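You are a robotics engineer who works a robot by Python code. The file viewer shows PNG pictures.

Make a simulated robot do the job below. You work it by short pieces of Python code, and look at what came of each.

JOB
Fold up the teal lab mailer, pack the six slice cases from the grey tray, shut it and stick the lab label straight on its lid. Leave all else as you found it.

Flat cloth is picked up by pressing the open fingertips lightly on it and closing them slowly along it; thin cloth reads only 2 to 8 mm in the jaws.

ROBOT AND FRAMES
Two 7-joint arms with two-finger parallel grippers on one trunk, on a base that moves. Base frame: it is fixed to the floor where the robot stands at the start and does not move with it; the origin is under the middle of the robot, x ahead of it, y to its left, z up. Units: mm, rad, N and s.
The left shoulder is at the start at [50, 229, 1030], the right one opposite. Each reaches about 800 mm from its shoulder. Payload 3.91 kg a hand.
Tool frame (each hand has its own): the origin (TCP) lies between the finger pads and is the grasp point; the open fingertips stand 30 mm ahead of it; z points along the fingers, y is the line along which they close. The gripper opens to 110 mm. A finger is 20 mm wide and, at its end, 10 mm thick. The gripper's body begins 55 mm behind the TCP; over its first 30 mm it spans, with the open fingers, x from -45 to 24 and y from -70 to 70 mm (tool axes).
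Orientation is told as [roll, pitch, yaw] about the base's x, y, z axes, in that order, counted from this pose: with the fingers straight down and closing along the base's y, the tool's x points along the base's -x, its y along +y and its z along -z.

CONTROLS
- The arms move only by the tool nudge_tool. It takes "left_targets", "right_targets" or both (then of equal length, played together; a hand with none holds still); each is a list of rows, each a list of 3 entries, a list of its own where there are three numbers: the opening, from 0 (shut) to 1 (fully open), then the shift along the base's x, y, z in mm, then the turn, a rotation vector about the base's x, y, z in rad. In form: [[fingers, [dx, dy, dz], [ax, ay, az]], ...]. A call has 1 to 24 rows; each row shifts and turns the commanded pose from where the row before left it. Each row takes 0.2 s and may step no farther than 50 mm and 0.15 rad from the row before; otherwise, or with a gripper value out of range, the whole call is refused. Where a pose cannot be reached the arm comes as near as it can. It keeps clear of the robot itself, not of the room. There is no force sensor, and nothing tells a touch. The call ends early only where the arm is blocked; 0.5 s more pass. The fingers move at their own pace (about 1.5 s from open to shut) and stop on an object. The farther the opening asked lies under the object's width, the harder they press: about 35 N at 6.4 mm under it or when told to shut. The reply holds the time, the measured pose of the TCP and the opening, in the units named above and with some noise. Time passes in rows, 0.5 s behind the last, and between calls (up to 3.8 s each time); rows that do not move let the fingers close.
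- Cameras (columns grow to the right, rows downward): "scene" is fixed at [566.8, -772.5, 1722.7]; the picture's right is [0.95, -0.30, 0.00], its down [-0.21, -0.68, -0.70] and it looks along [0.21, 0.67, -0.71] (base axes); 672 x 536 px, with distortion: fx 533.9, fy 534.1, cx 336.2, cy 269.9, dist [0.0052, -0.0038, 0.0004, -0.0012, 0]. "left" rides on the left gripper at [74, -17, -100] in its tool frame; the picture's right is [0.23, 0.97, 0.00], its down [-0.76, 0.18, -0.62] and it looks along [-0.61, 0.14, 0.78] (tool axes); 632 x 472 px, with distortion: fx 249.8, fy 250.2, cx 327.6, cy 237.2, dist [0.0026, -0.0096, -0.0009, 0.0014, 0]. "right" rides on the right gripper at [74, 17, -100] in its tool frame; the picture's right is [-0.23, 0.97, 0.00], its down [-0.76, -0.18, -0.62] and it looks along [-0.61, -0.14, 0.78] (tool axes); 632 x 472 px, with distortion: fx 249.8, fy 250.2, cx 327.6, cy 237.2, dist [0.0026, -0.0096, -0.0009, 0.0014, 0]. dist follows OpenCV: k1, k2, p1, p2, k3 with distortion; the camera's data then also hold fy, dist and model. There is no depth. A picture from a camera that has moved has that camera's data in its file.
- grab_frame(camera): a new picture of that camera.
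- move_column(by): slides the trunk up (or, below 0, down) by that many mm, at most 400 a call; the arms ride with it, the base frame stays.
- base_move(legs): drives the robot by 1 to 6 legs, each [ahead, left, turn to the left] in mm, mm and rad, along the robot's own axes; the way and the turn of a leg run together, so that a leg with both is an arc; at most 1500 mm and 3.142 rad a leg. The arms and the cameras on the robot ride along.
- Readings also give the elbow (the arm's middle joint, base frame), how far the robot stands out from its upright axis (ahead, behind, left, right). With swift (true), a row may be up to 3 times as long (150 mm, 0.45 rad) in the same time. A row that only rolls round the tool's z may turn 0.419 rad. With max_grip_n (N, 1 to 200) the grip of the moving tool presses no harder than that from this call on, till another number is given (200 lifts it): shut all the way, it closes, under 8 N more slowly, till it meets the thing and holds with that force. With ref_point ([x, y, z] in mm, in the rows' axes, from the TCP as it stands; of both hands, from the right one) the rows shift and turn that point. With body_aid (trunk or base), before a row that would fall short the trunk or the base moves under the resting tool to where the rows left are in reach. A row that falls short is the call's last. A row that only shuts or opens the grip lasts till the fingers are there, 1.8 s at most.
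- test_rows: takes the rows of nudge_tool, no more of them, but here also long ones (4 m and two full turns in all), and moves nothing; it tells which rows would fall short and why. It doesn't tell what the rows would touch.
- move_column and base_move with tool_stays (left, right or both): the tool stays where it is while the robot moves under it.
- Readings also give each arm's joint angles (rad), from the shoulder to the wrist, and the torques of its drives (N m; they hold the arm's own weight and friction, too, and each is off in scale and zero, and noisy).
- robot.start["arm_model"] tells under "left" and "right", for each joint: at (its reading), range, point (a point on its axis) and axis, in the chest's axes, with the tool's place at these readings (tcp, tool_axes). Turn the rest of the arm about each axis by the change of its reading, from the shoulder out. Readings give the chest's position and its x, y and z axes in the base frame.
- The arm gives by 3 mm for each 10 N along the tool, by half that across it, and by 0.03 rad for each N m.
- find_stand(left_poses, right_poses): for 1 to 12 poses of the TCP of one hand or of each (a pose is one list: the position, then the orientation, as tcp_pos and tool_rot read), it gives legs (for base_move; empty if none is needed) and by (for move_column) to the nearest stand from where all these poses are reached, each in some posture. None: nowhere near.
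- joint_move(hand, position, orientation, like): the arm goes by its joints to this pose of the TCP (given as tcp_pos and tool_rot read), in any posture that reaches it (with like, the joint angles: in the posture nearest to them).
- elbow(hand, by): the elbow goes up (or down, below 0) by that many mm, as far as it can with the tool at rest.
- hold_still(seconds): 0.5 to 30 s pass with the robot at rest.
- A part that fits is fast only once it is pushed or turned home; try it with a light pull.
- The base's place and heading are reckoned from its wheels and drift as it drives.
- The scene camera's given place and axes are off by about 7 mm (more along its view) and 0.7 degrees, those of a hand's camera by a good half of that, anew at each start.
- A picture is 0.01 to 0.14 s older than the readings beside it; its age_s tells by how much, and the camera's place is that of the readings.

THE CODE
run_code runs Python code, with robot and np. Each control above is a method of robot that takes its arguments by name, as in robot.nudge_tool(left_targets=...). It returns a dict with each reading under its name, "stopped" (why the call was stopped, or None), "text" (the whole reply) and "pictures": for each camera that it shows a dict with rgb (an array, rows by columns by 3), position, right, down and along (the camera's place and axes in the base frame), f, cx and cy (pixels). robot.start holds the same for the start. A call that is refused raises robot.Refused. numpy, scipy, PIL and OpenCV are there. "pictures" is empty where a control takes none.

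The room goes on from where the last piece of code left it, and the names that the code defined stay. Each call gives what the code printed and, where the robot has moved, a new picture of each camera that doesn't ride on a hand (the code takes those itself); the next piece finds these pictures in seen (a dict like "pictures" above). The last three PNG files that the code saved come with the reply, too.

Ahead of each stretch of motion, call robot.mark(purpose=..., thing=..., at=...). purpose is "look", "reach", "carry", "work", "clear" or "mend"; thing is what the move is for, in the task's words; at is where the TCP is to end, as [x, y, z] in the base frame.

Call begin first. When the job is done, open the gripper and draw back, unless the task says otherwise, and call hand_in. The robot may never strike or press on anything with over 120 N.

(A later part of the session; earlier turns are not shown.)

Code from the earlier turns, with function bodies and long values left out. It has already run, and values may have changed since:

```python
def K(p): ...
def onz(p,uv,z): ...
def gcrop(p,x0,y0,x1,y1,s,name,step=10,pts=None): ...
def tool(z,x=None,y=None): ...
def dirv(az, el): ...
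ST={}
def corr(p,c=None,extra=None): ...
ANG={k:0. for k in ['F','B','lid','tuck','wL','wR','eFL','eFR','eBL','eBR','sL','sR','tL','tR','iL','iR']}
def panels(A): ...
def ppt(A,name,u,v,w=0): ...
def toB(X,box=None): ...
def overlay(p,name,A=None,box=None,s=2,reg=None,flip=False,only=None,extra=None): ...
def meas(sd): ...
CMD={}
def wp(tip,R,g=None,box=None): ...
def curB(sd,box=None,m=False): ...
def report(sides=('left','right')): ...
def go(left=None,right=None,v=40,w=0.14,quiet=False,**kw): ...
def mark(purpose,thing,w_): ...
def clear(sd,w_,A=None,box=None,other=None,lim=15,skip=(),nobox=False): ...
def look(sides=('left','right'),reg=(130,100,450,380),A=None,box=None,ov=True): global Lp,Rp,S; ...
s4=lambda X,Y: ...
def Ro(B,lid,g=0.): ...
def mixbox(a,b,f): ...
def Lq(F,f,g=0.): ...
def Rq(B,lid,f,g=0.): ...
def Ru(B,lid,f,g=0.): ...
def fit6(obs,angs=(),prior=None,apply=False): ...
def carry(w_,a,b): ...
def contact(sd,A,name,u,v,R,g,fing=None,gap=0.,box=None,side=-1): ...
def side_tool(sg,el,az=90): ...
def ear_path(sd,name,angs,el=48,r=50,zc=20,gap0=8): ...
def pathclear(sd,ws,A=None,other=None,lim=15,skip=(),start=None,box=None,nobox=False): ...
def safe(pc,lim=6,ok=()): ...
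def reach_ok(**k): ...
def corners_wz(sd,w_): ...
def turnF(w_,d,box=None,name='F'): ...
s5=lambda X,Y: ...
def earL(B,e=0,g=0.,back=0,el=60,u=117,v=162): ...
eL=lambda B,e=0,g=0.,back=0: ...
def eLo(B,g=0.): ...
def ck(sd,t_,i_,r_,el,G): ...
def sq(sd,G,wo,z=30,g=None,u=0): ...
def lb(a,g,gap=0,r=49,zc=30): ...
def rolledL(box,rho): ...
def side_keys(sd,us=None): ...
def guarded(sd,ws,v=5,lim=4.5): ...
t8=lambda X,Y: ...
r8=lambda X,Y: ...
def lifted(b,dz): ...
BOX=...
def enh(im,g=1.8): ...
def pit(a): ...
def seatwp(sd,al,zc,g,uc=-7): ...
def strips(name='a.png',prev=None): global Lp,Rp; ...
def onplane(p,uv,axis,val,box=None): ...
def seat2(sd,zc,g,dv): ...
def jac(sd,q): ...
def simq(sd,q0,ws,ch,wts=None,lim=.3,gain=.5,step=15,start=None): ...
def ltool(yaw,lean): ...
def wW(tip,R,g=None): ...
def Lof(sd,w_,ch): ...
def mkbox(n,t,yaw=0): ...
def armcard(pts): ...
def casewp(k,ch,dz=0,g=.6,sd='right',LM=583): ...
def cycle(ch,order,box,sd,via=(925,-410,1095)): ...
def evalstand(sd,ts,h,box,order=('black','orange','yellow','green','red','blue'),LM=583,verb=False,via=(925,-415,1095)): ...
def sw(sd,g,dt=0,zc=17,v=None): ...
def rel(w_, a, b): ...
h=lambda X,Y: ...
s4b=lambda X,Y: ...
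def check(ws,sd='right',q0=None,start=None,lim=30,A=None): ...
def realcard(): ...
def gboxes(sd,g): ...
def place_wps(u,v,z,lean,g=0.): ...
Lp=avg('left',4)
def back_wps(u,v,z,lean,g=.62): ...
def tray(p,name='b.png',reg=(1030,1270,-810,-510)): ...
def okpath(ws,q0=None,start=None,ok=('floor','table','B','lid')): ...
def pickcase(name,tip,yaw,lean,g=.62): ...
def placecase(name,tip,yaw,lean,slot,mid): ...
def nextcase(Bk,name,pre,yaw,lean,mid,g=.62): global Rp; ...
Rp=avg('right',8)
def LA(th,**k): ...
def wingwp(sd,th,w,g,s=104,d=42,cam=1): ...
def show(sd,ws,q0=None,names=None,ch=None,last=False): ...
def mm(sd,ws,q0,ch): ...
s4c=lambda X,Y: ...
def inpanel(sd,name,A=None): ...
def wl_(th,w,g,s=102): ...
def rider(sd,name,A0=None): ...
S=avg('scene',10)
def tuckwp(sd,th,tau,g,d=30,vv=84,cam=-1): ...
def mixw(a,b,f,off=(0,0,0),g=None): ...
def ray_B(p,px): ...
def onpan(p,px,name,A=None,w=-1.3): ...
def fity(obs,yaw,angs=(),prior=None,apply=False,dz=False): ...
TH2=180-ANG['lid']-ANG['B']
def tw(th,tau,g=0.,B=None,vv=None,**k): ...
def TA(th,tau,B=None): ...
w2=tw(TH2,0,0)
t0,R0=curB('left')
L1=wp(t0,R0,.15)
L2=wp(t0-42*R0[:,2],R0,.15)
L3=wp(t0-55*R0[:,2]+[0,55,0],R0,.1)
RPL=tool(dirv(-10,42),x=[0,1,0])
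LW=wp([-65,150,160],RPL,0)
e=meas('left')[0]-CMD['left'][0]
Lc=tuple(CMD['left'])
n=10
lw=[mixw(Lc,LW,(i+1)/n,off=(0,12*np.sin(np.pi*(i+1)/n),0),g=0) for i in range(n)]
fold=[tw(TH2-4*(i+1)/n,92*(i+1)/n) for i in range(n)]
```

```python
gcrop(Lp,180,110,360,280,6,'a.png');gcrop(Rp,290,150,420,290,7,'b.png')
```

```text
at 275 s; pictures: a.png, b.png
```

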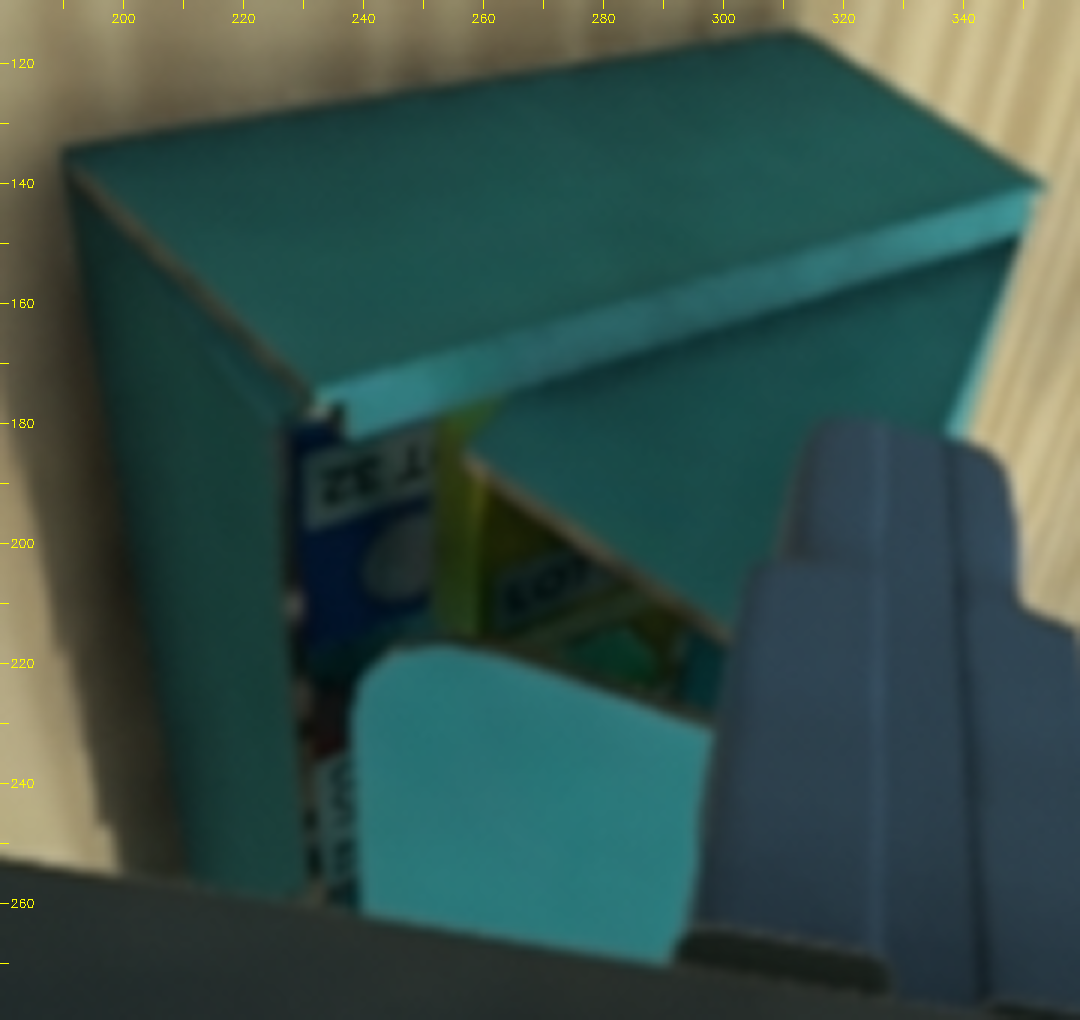

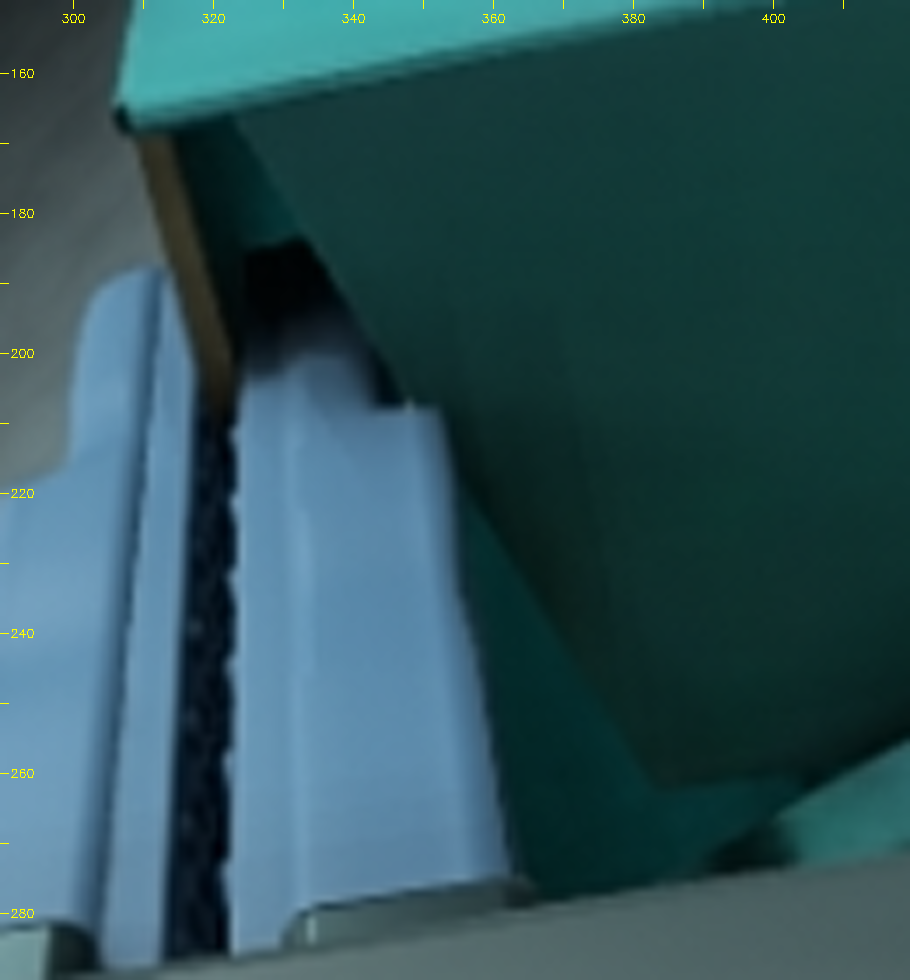

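```python
obsL=[(Lp,'F',(-76,116,-1.3),(190,135)),(Lp,'sL',(-77,190,-1.3),(231.5,176)),(Lp,'sL',(77,190,-1.3),(353.5,140.5)),(Lp,'floor',(76,119.8,-1.3),(312.5,114.5)),
      (Lp,'tuck',(362,85,-1.3),(238.5,229)),(Lp,'tuck',(345,103,-1.3),(254,217)),(Lp,'wL',(270,170,-1.3),(257,185))]
ANG['wL']=88;ANG['wR']=88
bL,AL=fity(obsL,-1.9,angs=('lid','tuck','B'),prior={'lid':2,'tuck':3,'B':1},dz=True)
overlay(Lp,'l.png',AL,bL)
def edge_u(px,z,b):
    X=np.array(onz(corr(Lp),px,b['p'][2]+z)).ravel();return toB(X,b).round(1)
print('wall top inner',[edge_u(px,72.8,bL) for px in [(228,185),(231,258)]])
zt=ppt(AL,'tuck',362,0)[2];print('tip z',zt,[edge_u(px,zt,bL) for px in [(238.5,229),(240,261)]])
for th,tau,B in [(30.2,92,90.3),(28,97,89),(26,97,88),(24.5,97,88),(23,97,88),(21,96,88),(19.5,96,88)]:
    A_=TA(th,tau,B);print(th,tau,B,'tip',ppt(A_,'tuck',362,0).round(1),curB('right')[0].round(1) if th>30 else toB(tw(th,tau,B=B)[0]+30*tw(th,tau,B=B)[1][:,2]).round(1))
```

```text
res [[-0.9, 2.4], [1.8, -0.8], [-0.0, 0.1], [-1.8, -1.0], [-0.8, -1.1], [3.6, 1.5], [-1.4, -0.9]]
box W [ 753.4 -198.4  861.9] shiftB [ 1.3 -5.1  2.6] {'lid': 59.7, 'tuck': 88.7, 'B': 90.4} theta 29.9
wall top inner [array([-81.9, 111.9,  72.8]), array([-84.4,  18.8,  72.8])]
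tip z 93.9365693675079 [array([-86.8,  82.4,  93.9]), array([-86.7,  38. ,  93.9])]
30.2 92 90.3 tip [-83.4   0.   93. ] [-67.8 -85.  122. ]
28 97 89 tip [-77.2   0.   84.7] [-65.4 -85.  115.5]
26 97 88 tip [-76.2   0.   79.3] [-65.5 -85.  110.5]
24.5 97 88 tip [-76.3   0.   75.2] [-66.4 -85.  106.7]
23 97 88 tip [-76.2   0.   71.2] [-67.2 -85.  102.9]
21 96 88 tip [-77.1   0.   66. ] [-68.6 -85.   97.9]
19.5 96 88 tip [-76.8   0.   62. ] [-69.1 -85.   94. ]
at 275 s; pictures: l.png
```

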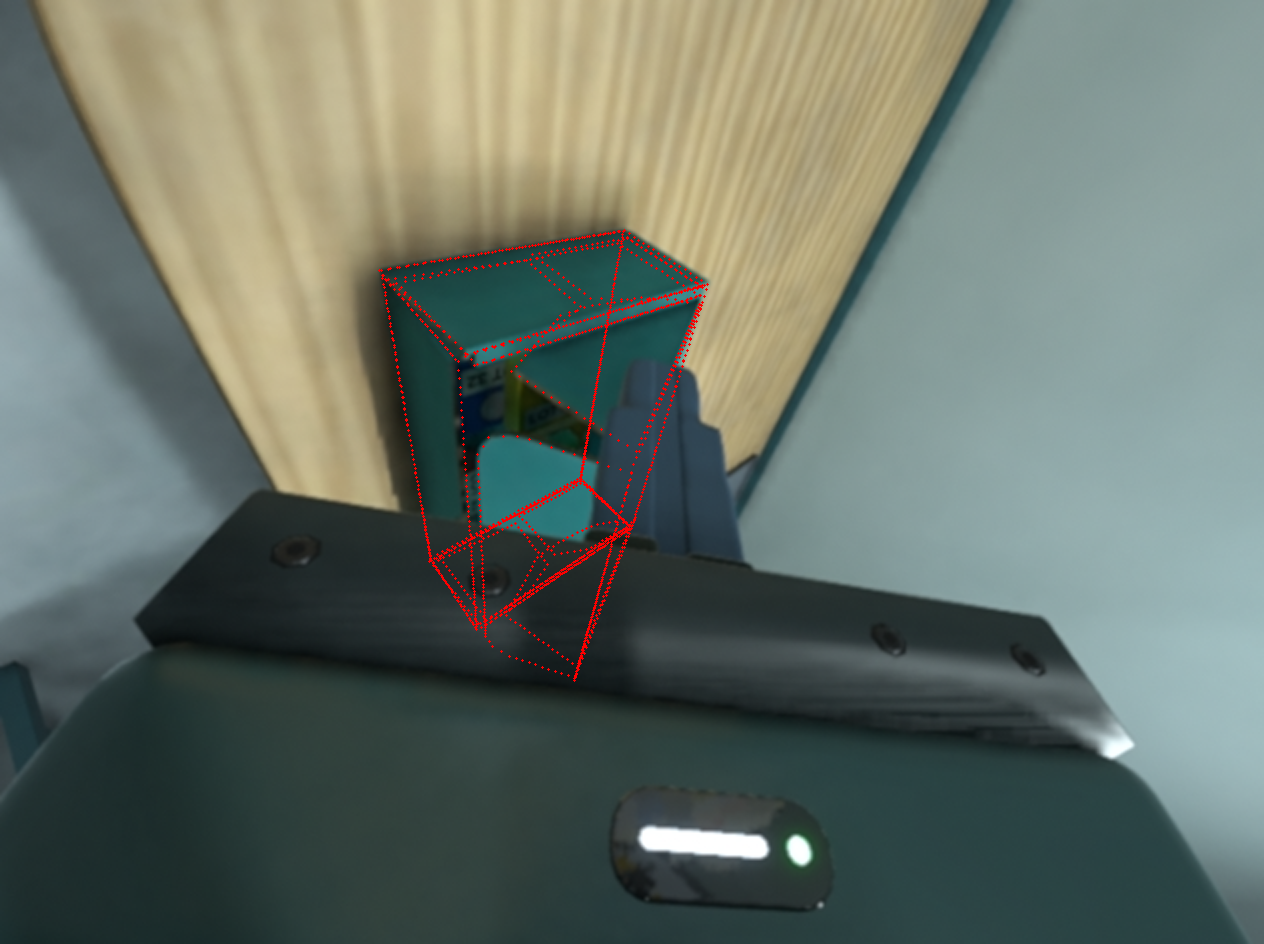

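```python
ws=[tw(28,96,B=89),tw(25.3,98,B=87.5)]
mark('work','tuck flap of the mailer lid',ws[-1])
go(right=ws,v=8,w=.06,quiet=True)
ANG.update(TA(25.3,98,87.5));print(ppt(ANG,'tuck',362,0).round(1))
look(ov=False);report(('right',))
gcrop(Lp,180,110,360,280,6,'l.png');gcrop(Rp,280,130,460,290,6,'r.png')
```

```text
[-74.6   0.   77. ]
right tipB [-65.1 -86.4 108.9] errB [-0.2 -1.4  0.3] rerr [0.003 0.011 0.005] open 1.6 q [ 1.18  0.43 -2.05  1.17 -2.53 -0.92  0.9 ] elb [-208. -479.  305.]
at 276 s; pictures: scene, s.png, l.png, r.png
```

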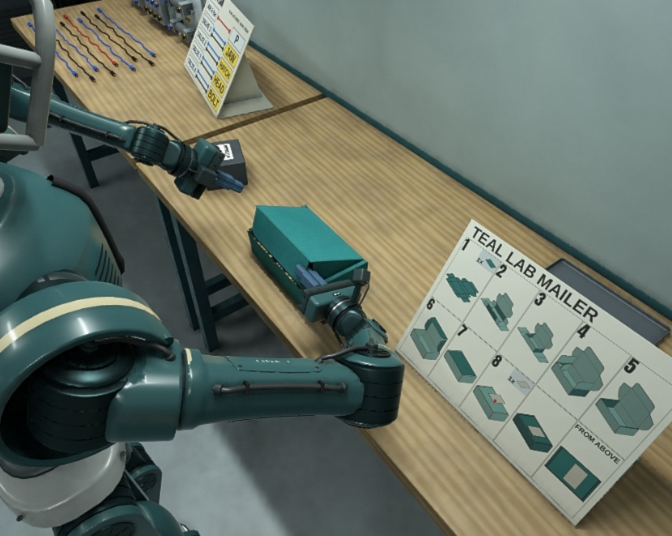

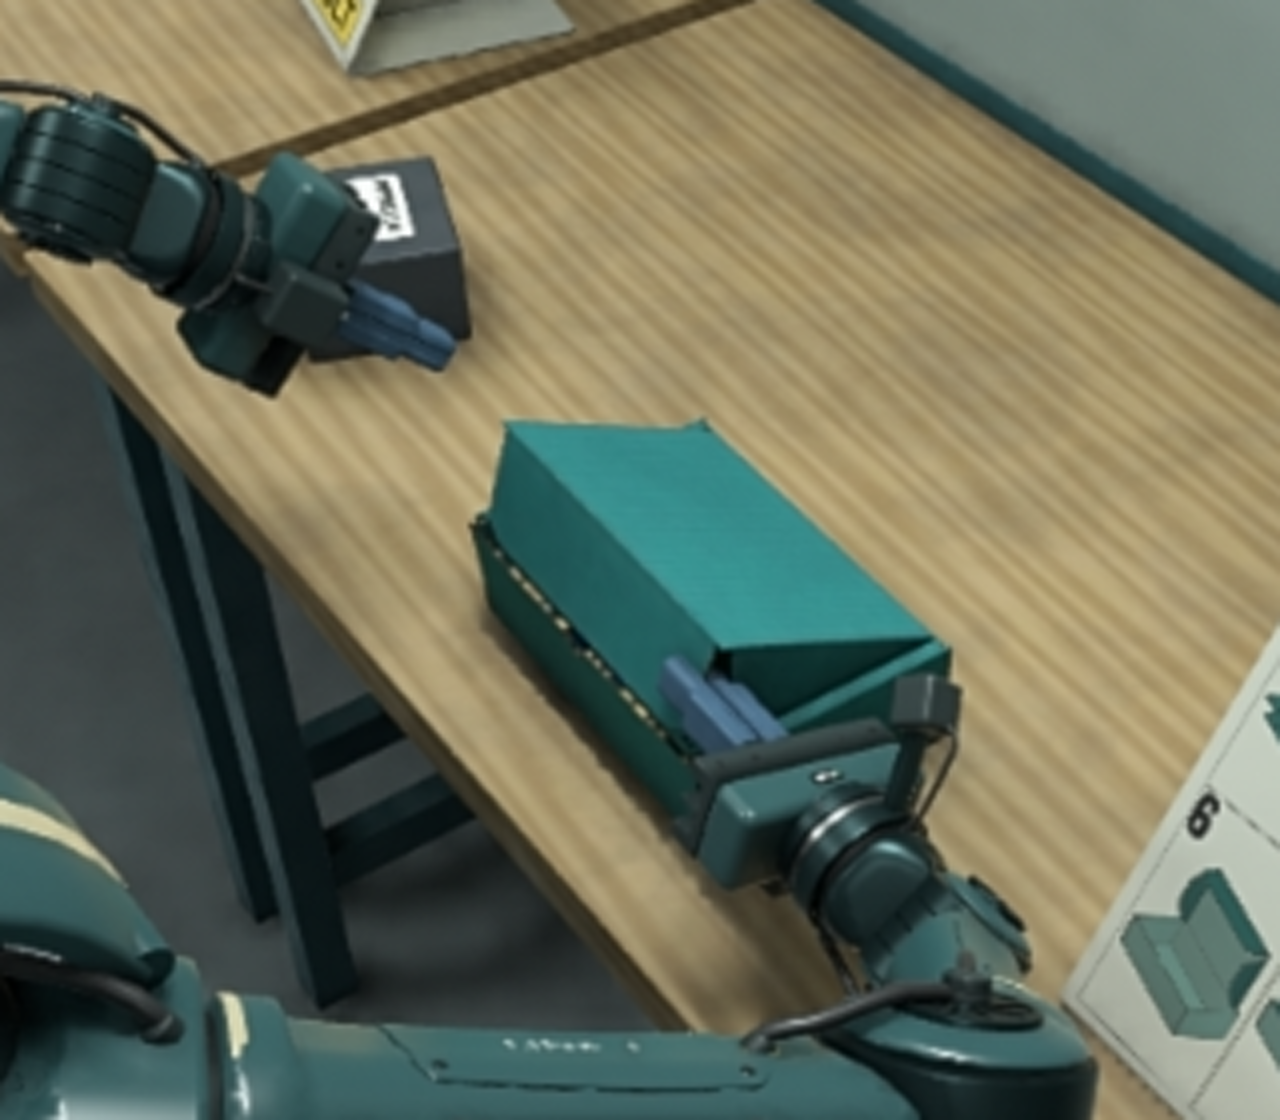

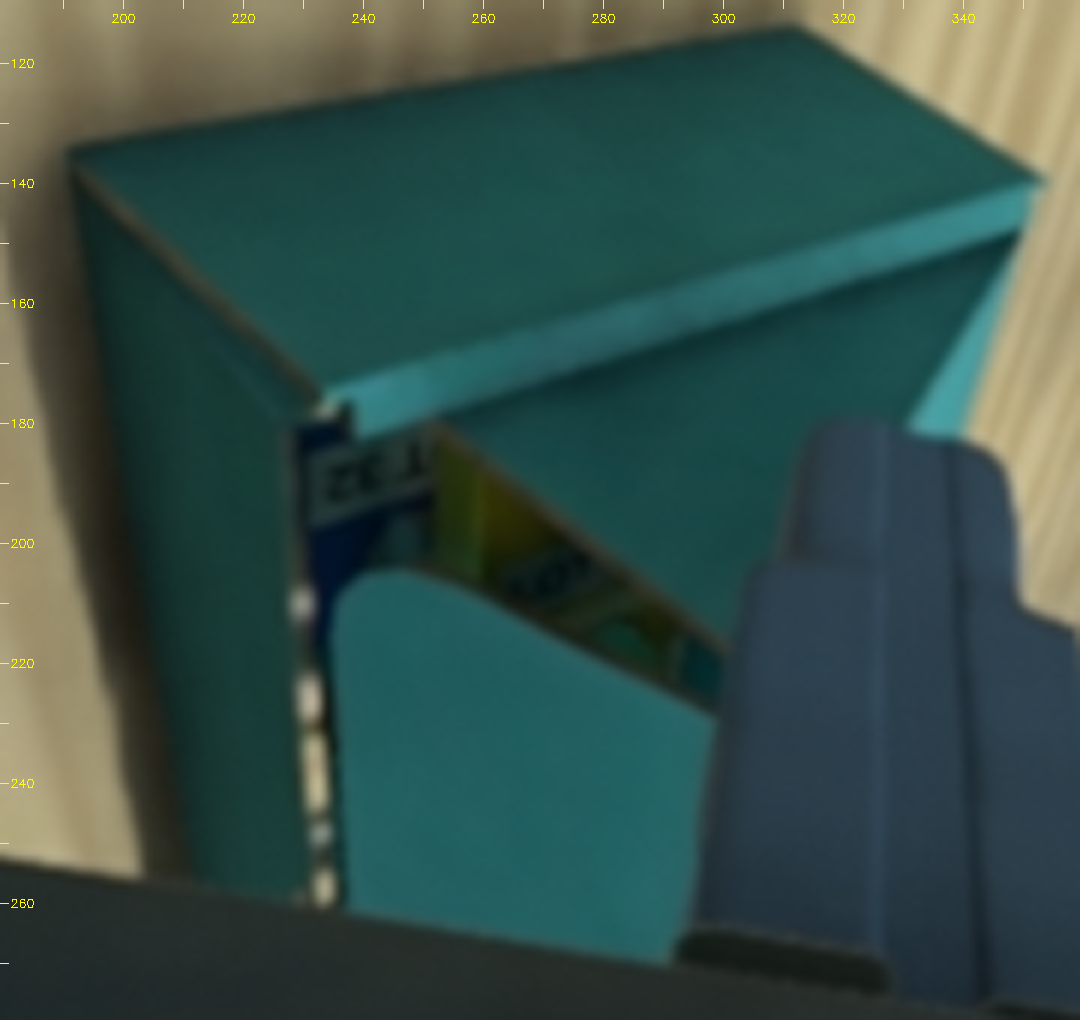

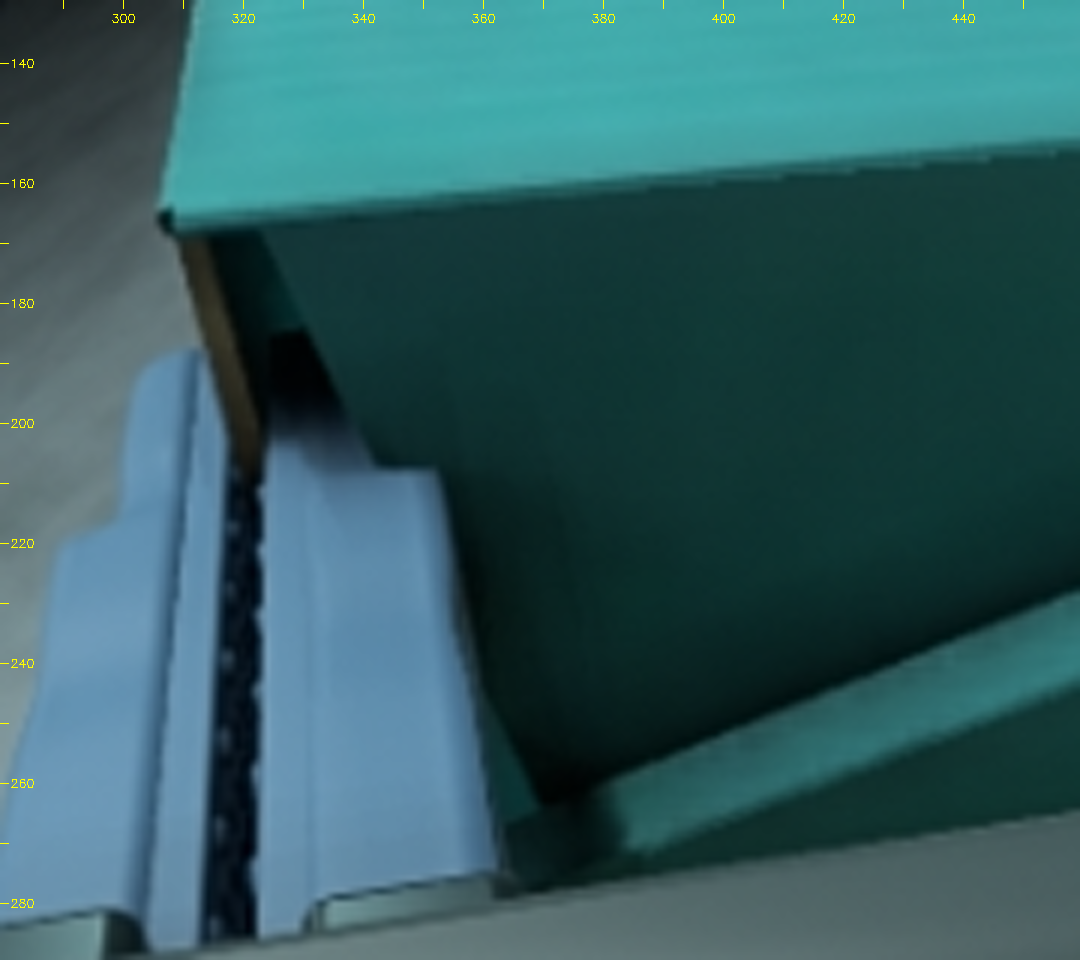

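```python
print('cam',toB(np.array(corr(Lp)['position']),bL).round(0))
obsL=[(Lp,'F',(-76,116,-1.3),(191,134.5)),(Lp,'sL',(-77,190,-1.3),(232.5,175.5)),(Lp,'sL',(77,190,-1.3),(354,139.5)),(Lp,'floor',(76,119.8,-1.3),(313,113.5)),
      (Lp,'tuck',(362,85,-1.3),(235,216)),(Lp,'tuck',(345,103,-1.3),(246,204.5))]
bL,AL=fity(obsL,-1.9,angs=('lid','tuck','B'),prior={'lid':1,'tuck':3,'B':2},dz=True)
print('wall top inner',[edge_u(px,72.8,bL) for px in [(232,210),(233.7,235),(235,258)]])
for zt in (75,77,79): print('tip z',zt,[edge_u(px,zt,bL) for px in [(235,215),(236.5,240),(237.5,260)]])
gcrop(Lp,215,195,265,265,14,'a.png');gcrop(S,240,215,320,300,12,'b.png')
```

```text
cam [-167.  243.  227.]
res [[-1.5, 2.0], [1.4, -1.2], [0.1, 0.6], [-1.7, -0.5], [-2.5, -2.6], [3.6, 0.9]]
box W [ 753.7 -197.6  862.2] shiftB [ 1.6 -4.3  2.9] {'lid': 66.7, 'tuck': 92.5, 'B': 88.6} theta 24.7
wall top inner [array([-80.3,  83.7,  72.8]), array([-80.1,  51.2,  72.8]), array([-80.2,  14.8,  72.8])]
tip z 75 [array([-79. ,  78.8,  75. ]), array([-78.7,  45. ,  75. ]), array([-78.7,  12.5,  75. ])]
tip z 77 [array([-80.1,  81. ,  77. ]), array([-79.8,  47.6,  77. ]), array([-79.8,  15.5,  77. ])]
tip z 79 [array([-81.3,  83.1,  79. ]), array([-81. ,  50.2,  79. ]), array([-81. ,  18.5,  79. ])]
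at 276 s; pictures: a.png, b.png
```

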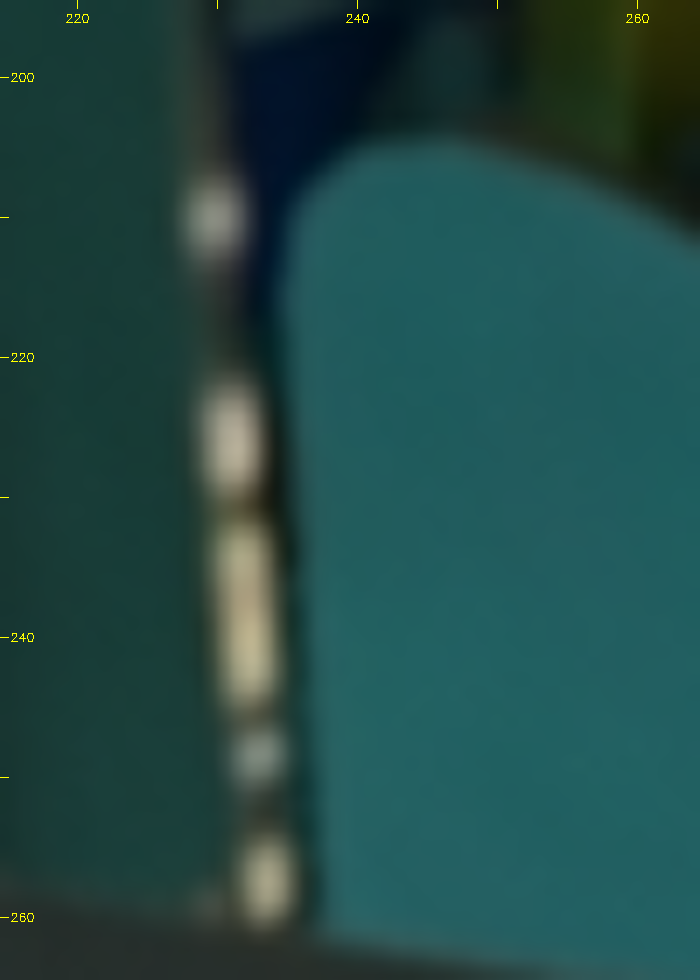

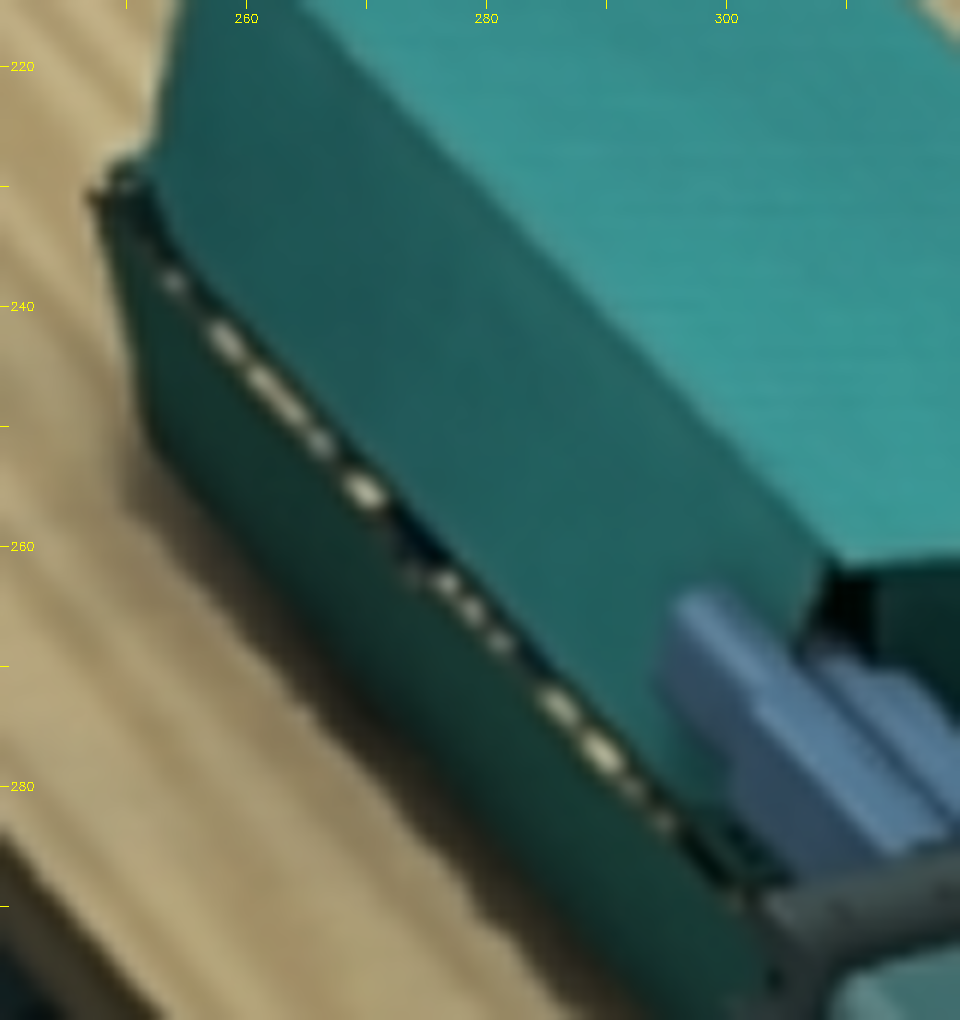

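```python
seq=[(25,100,86.5),(22.3,100,86.5)]
for s_ in seq: print(ppt(TA(*s_),'tuck',362,0).round(1))
ws=[tw(a,b_,B=c_) for a,b_,c_ in seq]
mark('work','tuck flap of the mailer lid',ws[-1])
go(right=ws,v=3,w=.03,quiet=True)
ANG.update(TA(*seq[-1]))
look(ov=False);report(('right',))
gcrop(Lp,180,110,360,280,6,'l.png');gcrop(Rp,280,130,460,290,6,'r.png')
```

```text
[-71.1   0.   75.5]
[-71.    0.   68.4]
right tipB [-64.2 -86.3  99. ] errB [-0.2 -1.3 -1.7] rerr [0.002 0.012 0.002] open 1.6 q [ 1.15  0.42 -2.03  1.13 -2.55 -0.93  0.82] elb [-210. -474.  296.]
at 278 s; pictures: scene, s.png, l.png, r.png
```

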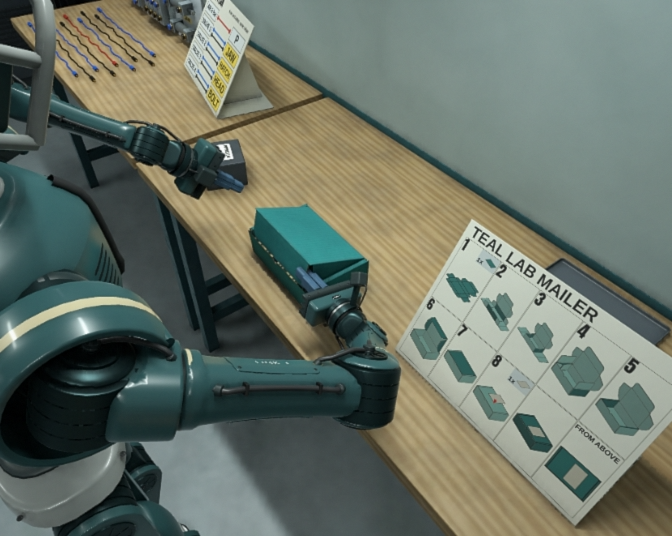

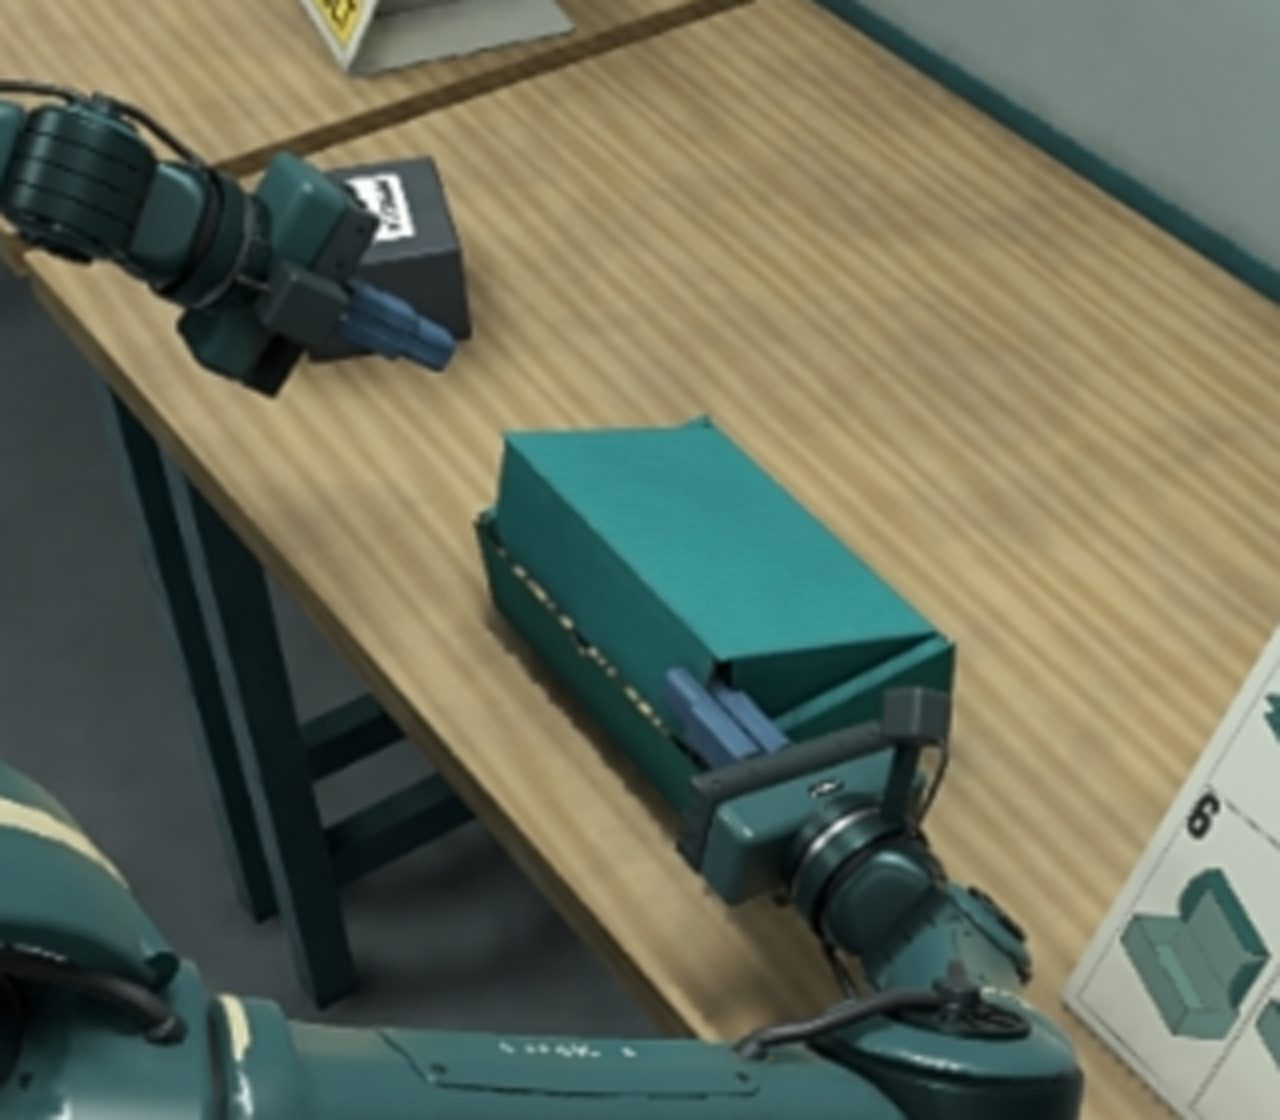

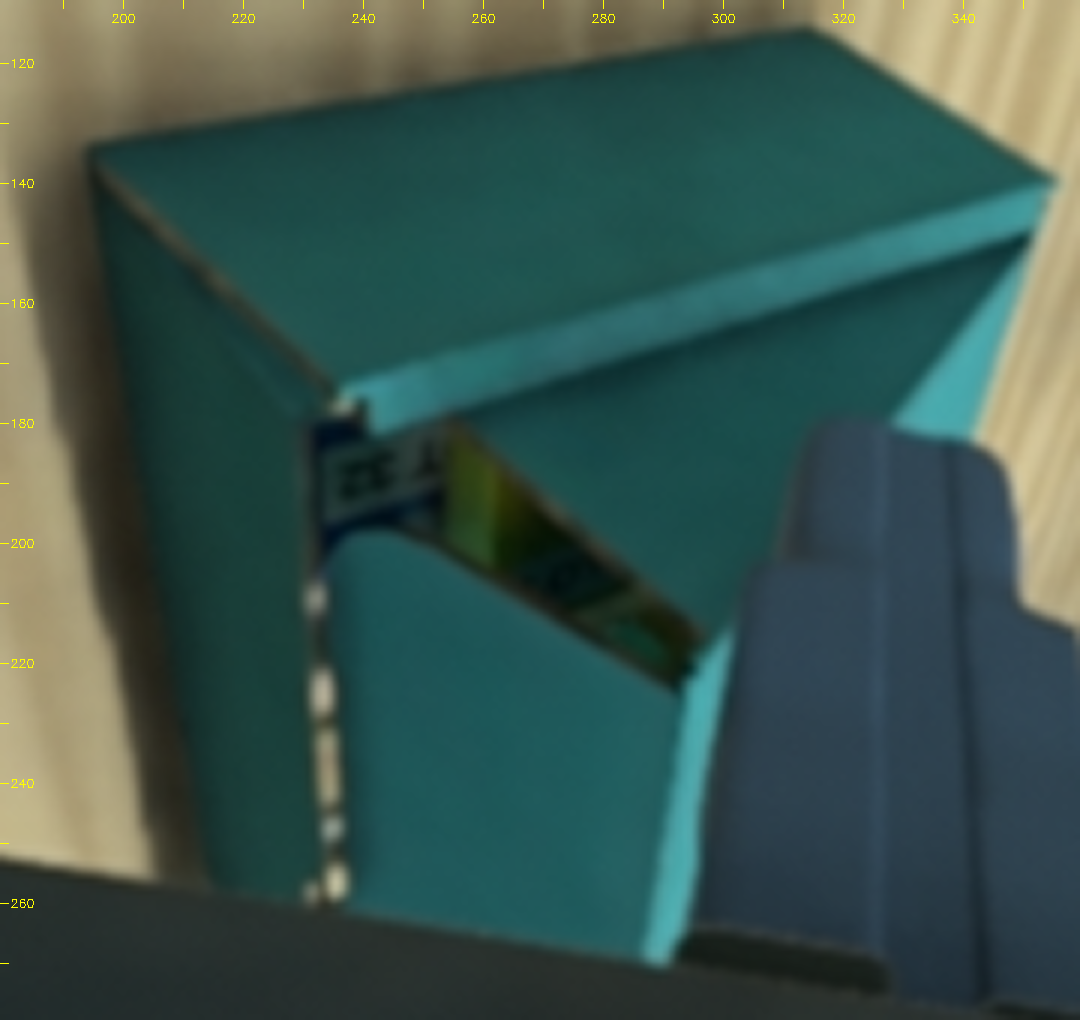

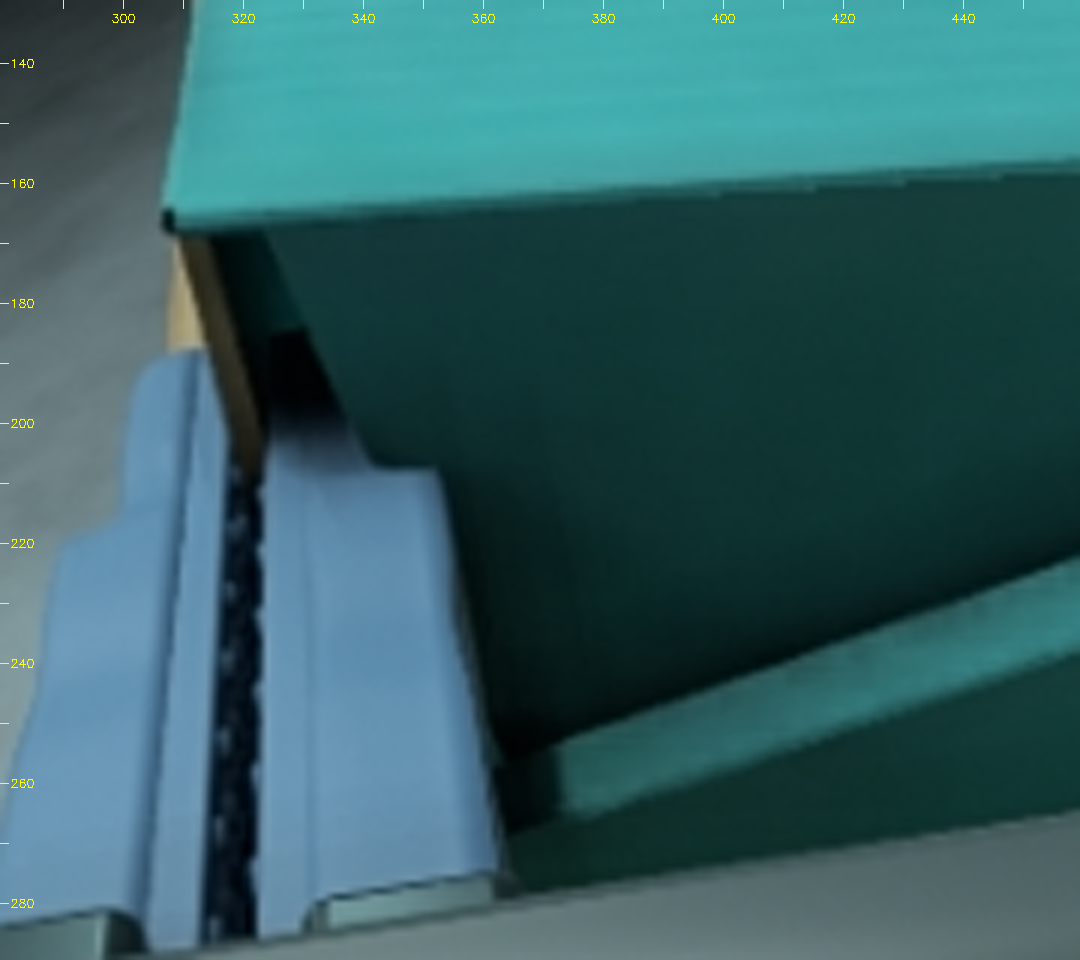

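```python
BL={'p':bL['p']+BOX['R']@np.array([2.5,0,-1.5]),'R':bL['R']}
RPL=tool(dirv(-8,52),x=[0,1,0])
def lpress(th,off=0.,x=278,v=25,R=None,box=None,B=89.5):
    "left tip so that its lowest corner is off mm above the lid's top face"
    R=RPL if R is None else R
    T=panels(TA(th,95,B))['lid'][0];P=(T@np.array([x,v,0,1]))[:3];nrm=-T[:3,2]
    cs=np.array([[a,b,0] for a in (-10,10) for b in (-10,10)])@R.T;c=cs[np.argmin(cs@nrm)]
    return wp(P+nrm*off-c*np.array([1,0,1]),R,0,box or BL)
w_=lpress(19,4);print(toB(w_[0]+30*w_[1][:,2],BL).round(1),ppt(TA(19,95,89.5),'lid',278,25).round(1))
lw=[lpress(19,22,v=80),lpress(19,12,v=35),lpress(19,3.5)]
rw=[tw(21,98.5,B=86.5),tw(20.2,97.5,B=86.5),tw(19.6,97,B=86.5)]
print(pathclear('left',lw,A=TA(21.5,97,89.5),box=BL,lim=30),clear('right',rw[-1],TA(19.6,97,86.5),lim=15));show('left',lw)
mark('work','lid of the mailer',lw[-1])
go(left=lw,right=rw,v=25,w=.1,quiet=True)
ANG.update(TA(19.3,97,86.5))
look(ov=False);report()
gcrop(Rp,280,130,460,290,6,'r.png')
```

```text
[-36.2  25.  128.5] [-45.3  25.  116.5]
{'lid': (0, 'f-', '10/11'), 'tuck': (10, 'f-', '10/11'), 'wL': (19, 'f-', '3/11')} {'F': (12, 'F-'), 'tuck': (0, 'f-'), 'wR': (2, 'f+'), 'eFR': (8, 'F+'), 'sR': (6, 'F+'), 'tR': (6, 'F+'), 'iR': (6, 'F+')}
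l 0 [ 1.32  0.95 -1.62  1.97  0.76 -0.99 -0.41] m 0.41 err 0 card 446 elb [ 420.  144. 1237.] wrist rel [ 405.  224. -107.]
l 1 [ 1.29  0.83 -1.63  1.97  0.69 -1.07 -0.3 ] m 0.54 err 0 card 411 elb [ 446.  120. 1224.] wrist rel [ 399.  179. -116.]
l 2 [ 1.28  0.8  -1.63  1.97  0.65 -1.08 -0.27] m 0.55 err 0 card 403 elb [ 451.  114. 1218.] wrist rel [ 395.  170. -124.]
left tipB [-33.   19.6 128.5] errB [-0.8 -1.2 -1. ] rerr [ 0.004 -0.005 -0.001] open 0.0 q [ 1.28  0.8  -1.64  1.97  0.65 -1.08 -0.27] elb [-312.  296.  358.]
right tipB [-66.  -84.9  93.8] errB [ 0.6  0.1 -0.4] rerr [ 0.003  0.001 -0.   ] open 1.6 q [ 1.14  0.41 -2.03  1.12 -2.55 -0.93  0.81] elb [-211. -473.  299.]
at 280 s; pictures: scene, l.png, s.png, r.png
```

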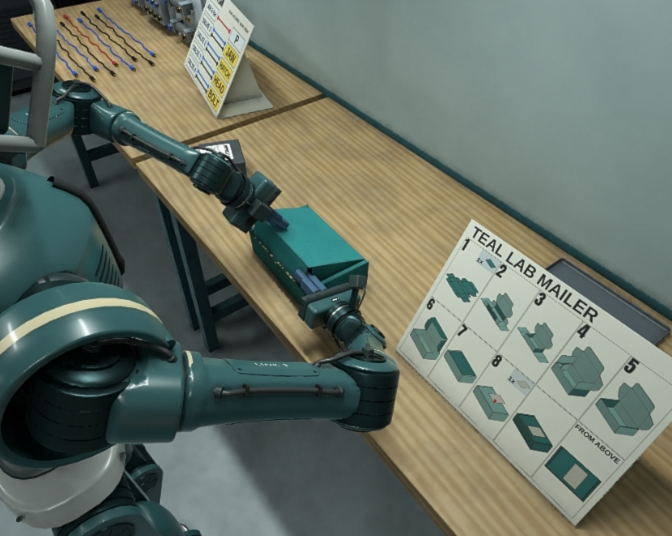

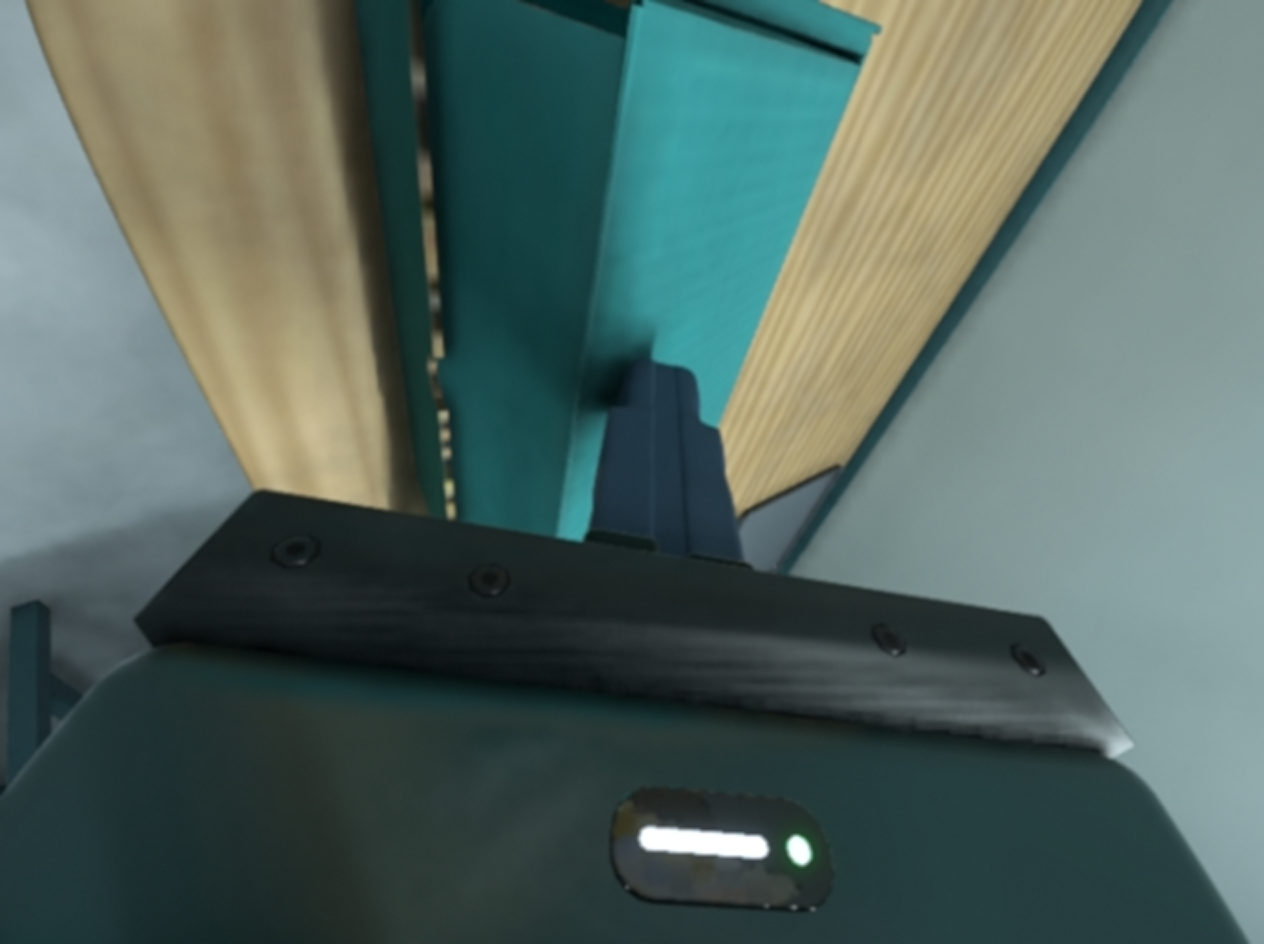

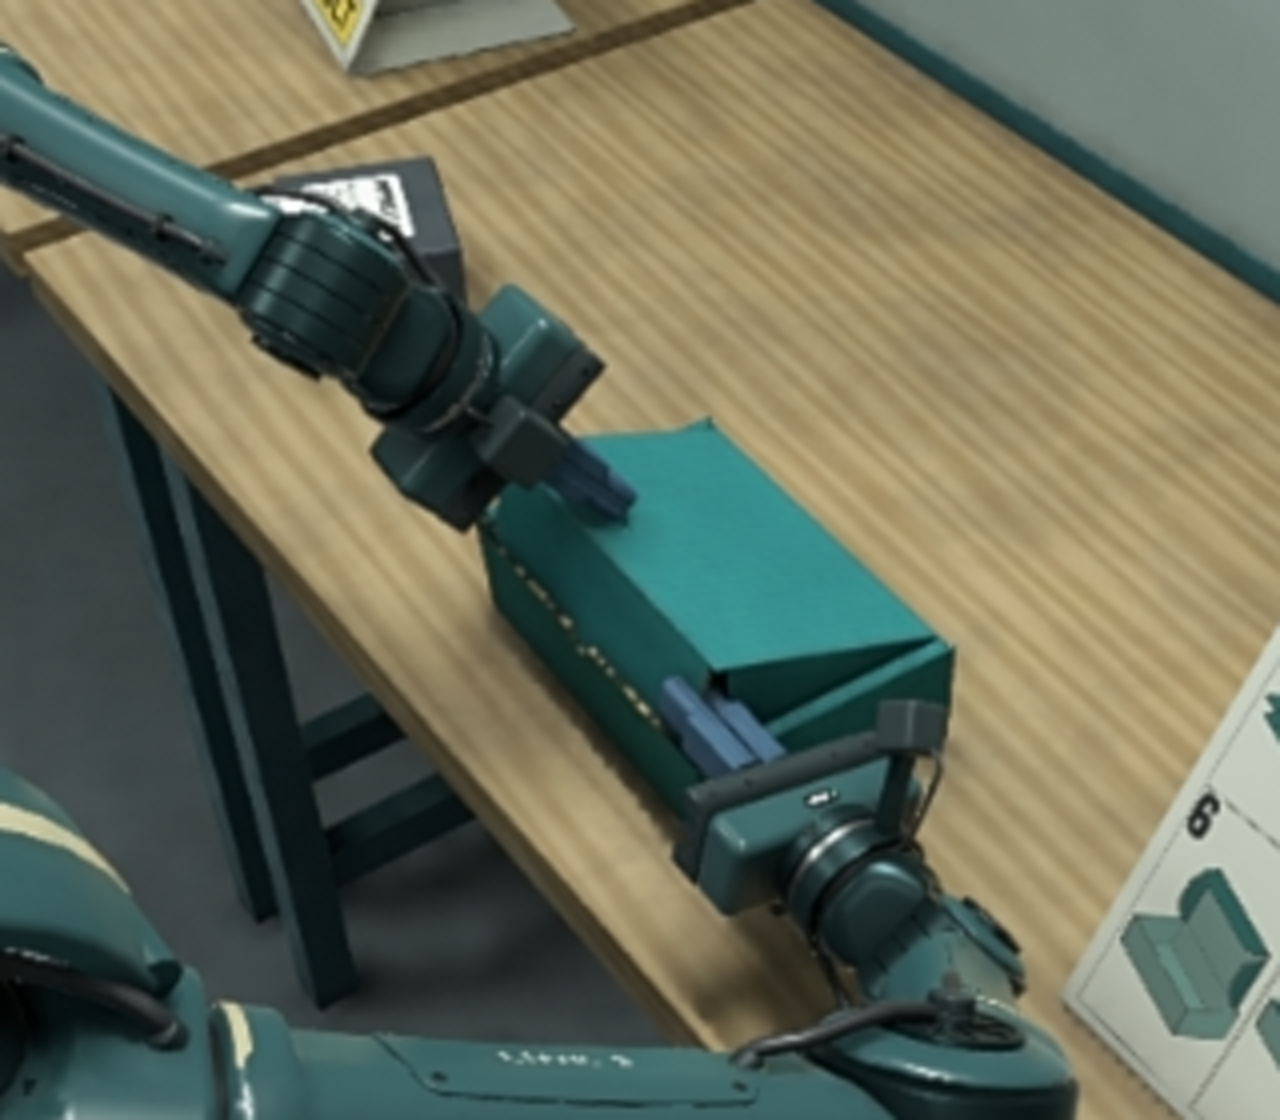

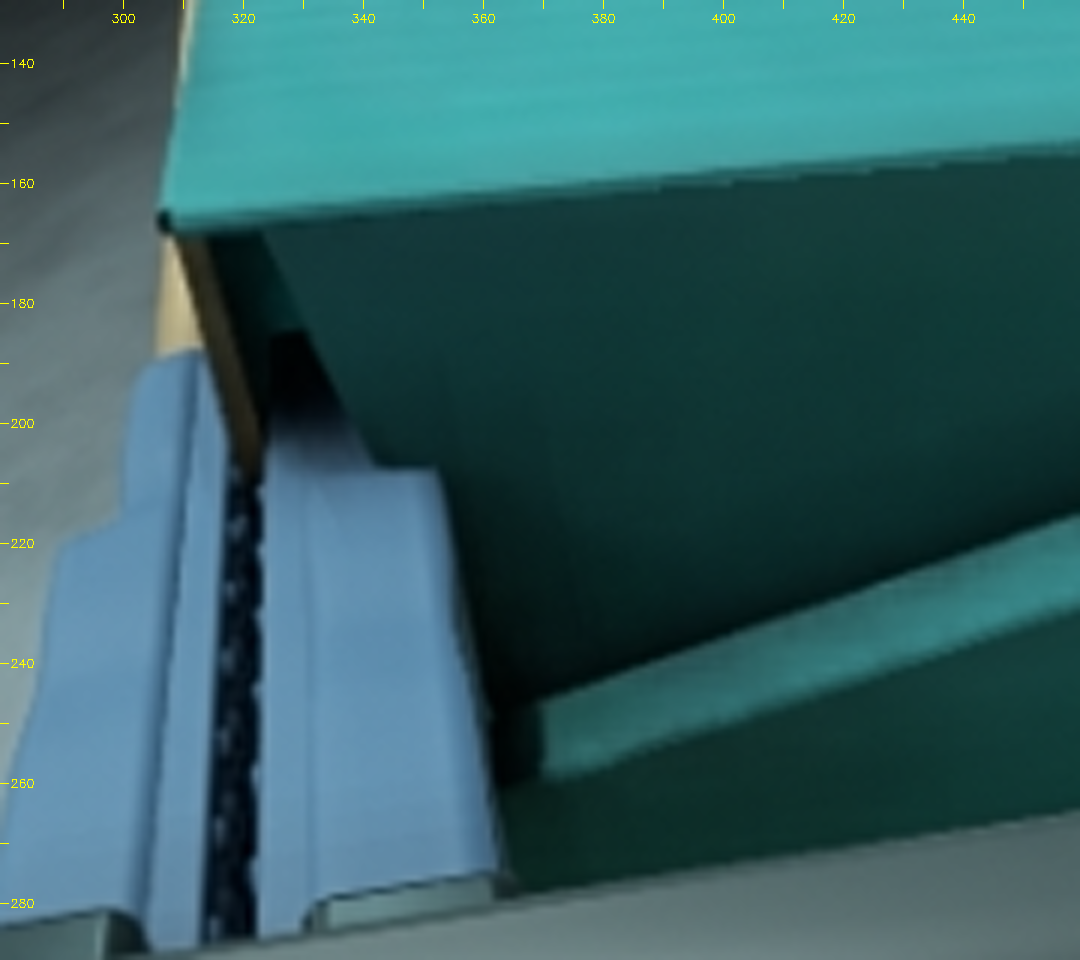

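```python
t0,R0=curB('right');yo=R0[:,1]*np.sign(-R0[0,1]);print(yo)
R1=wp(t0+2.0*yo,R0,.056);R2=wp(t0+2.0*yo+[0,-45,1],R0,.056)
mark('clear','tuck flap of the mailer lid',R2)
go(right=[R1],quiet=True);print(ST['right_opening'])
go(right=[wp(t0+2.0*yo+[0,-12,0],R0,.056),R2],v=14,quiet=True)
look(ov=False);report()
```

```text
[-0.97591676  0.          0.21814324]
5.3
left tipB [-32.2  20.5 128.7] errB [-0.1 -0.2 -0.8] rerr [ 0.004 -0.005 -0.001] open 0.0 q [ 1.28  0.8  -1.64  1.97  0.65 -1.08 -0.27] elb [-312.  296.  358.]
right tipB [ -69.  -130.3   95.8] errB [-0.3 -0.3  0.3] rerr [-0.     0.003  0.003] open 5.7 q [ 1.16  0.52 -2.06  1.18 -2.57 -0.98  0.81] elb [-221. -502.  303.]
at 282 s; pictures: scene, l.png, r.png, s.png
```

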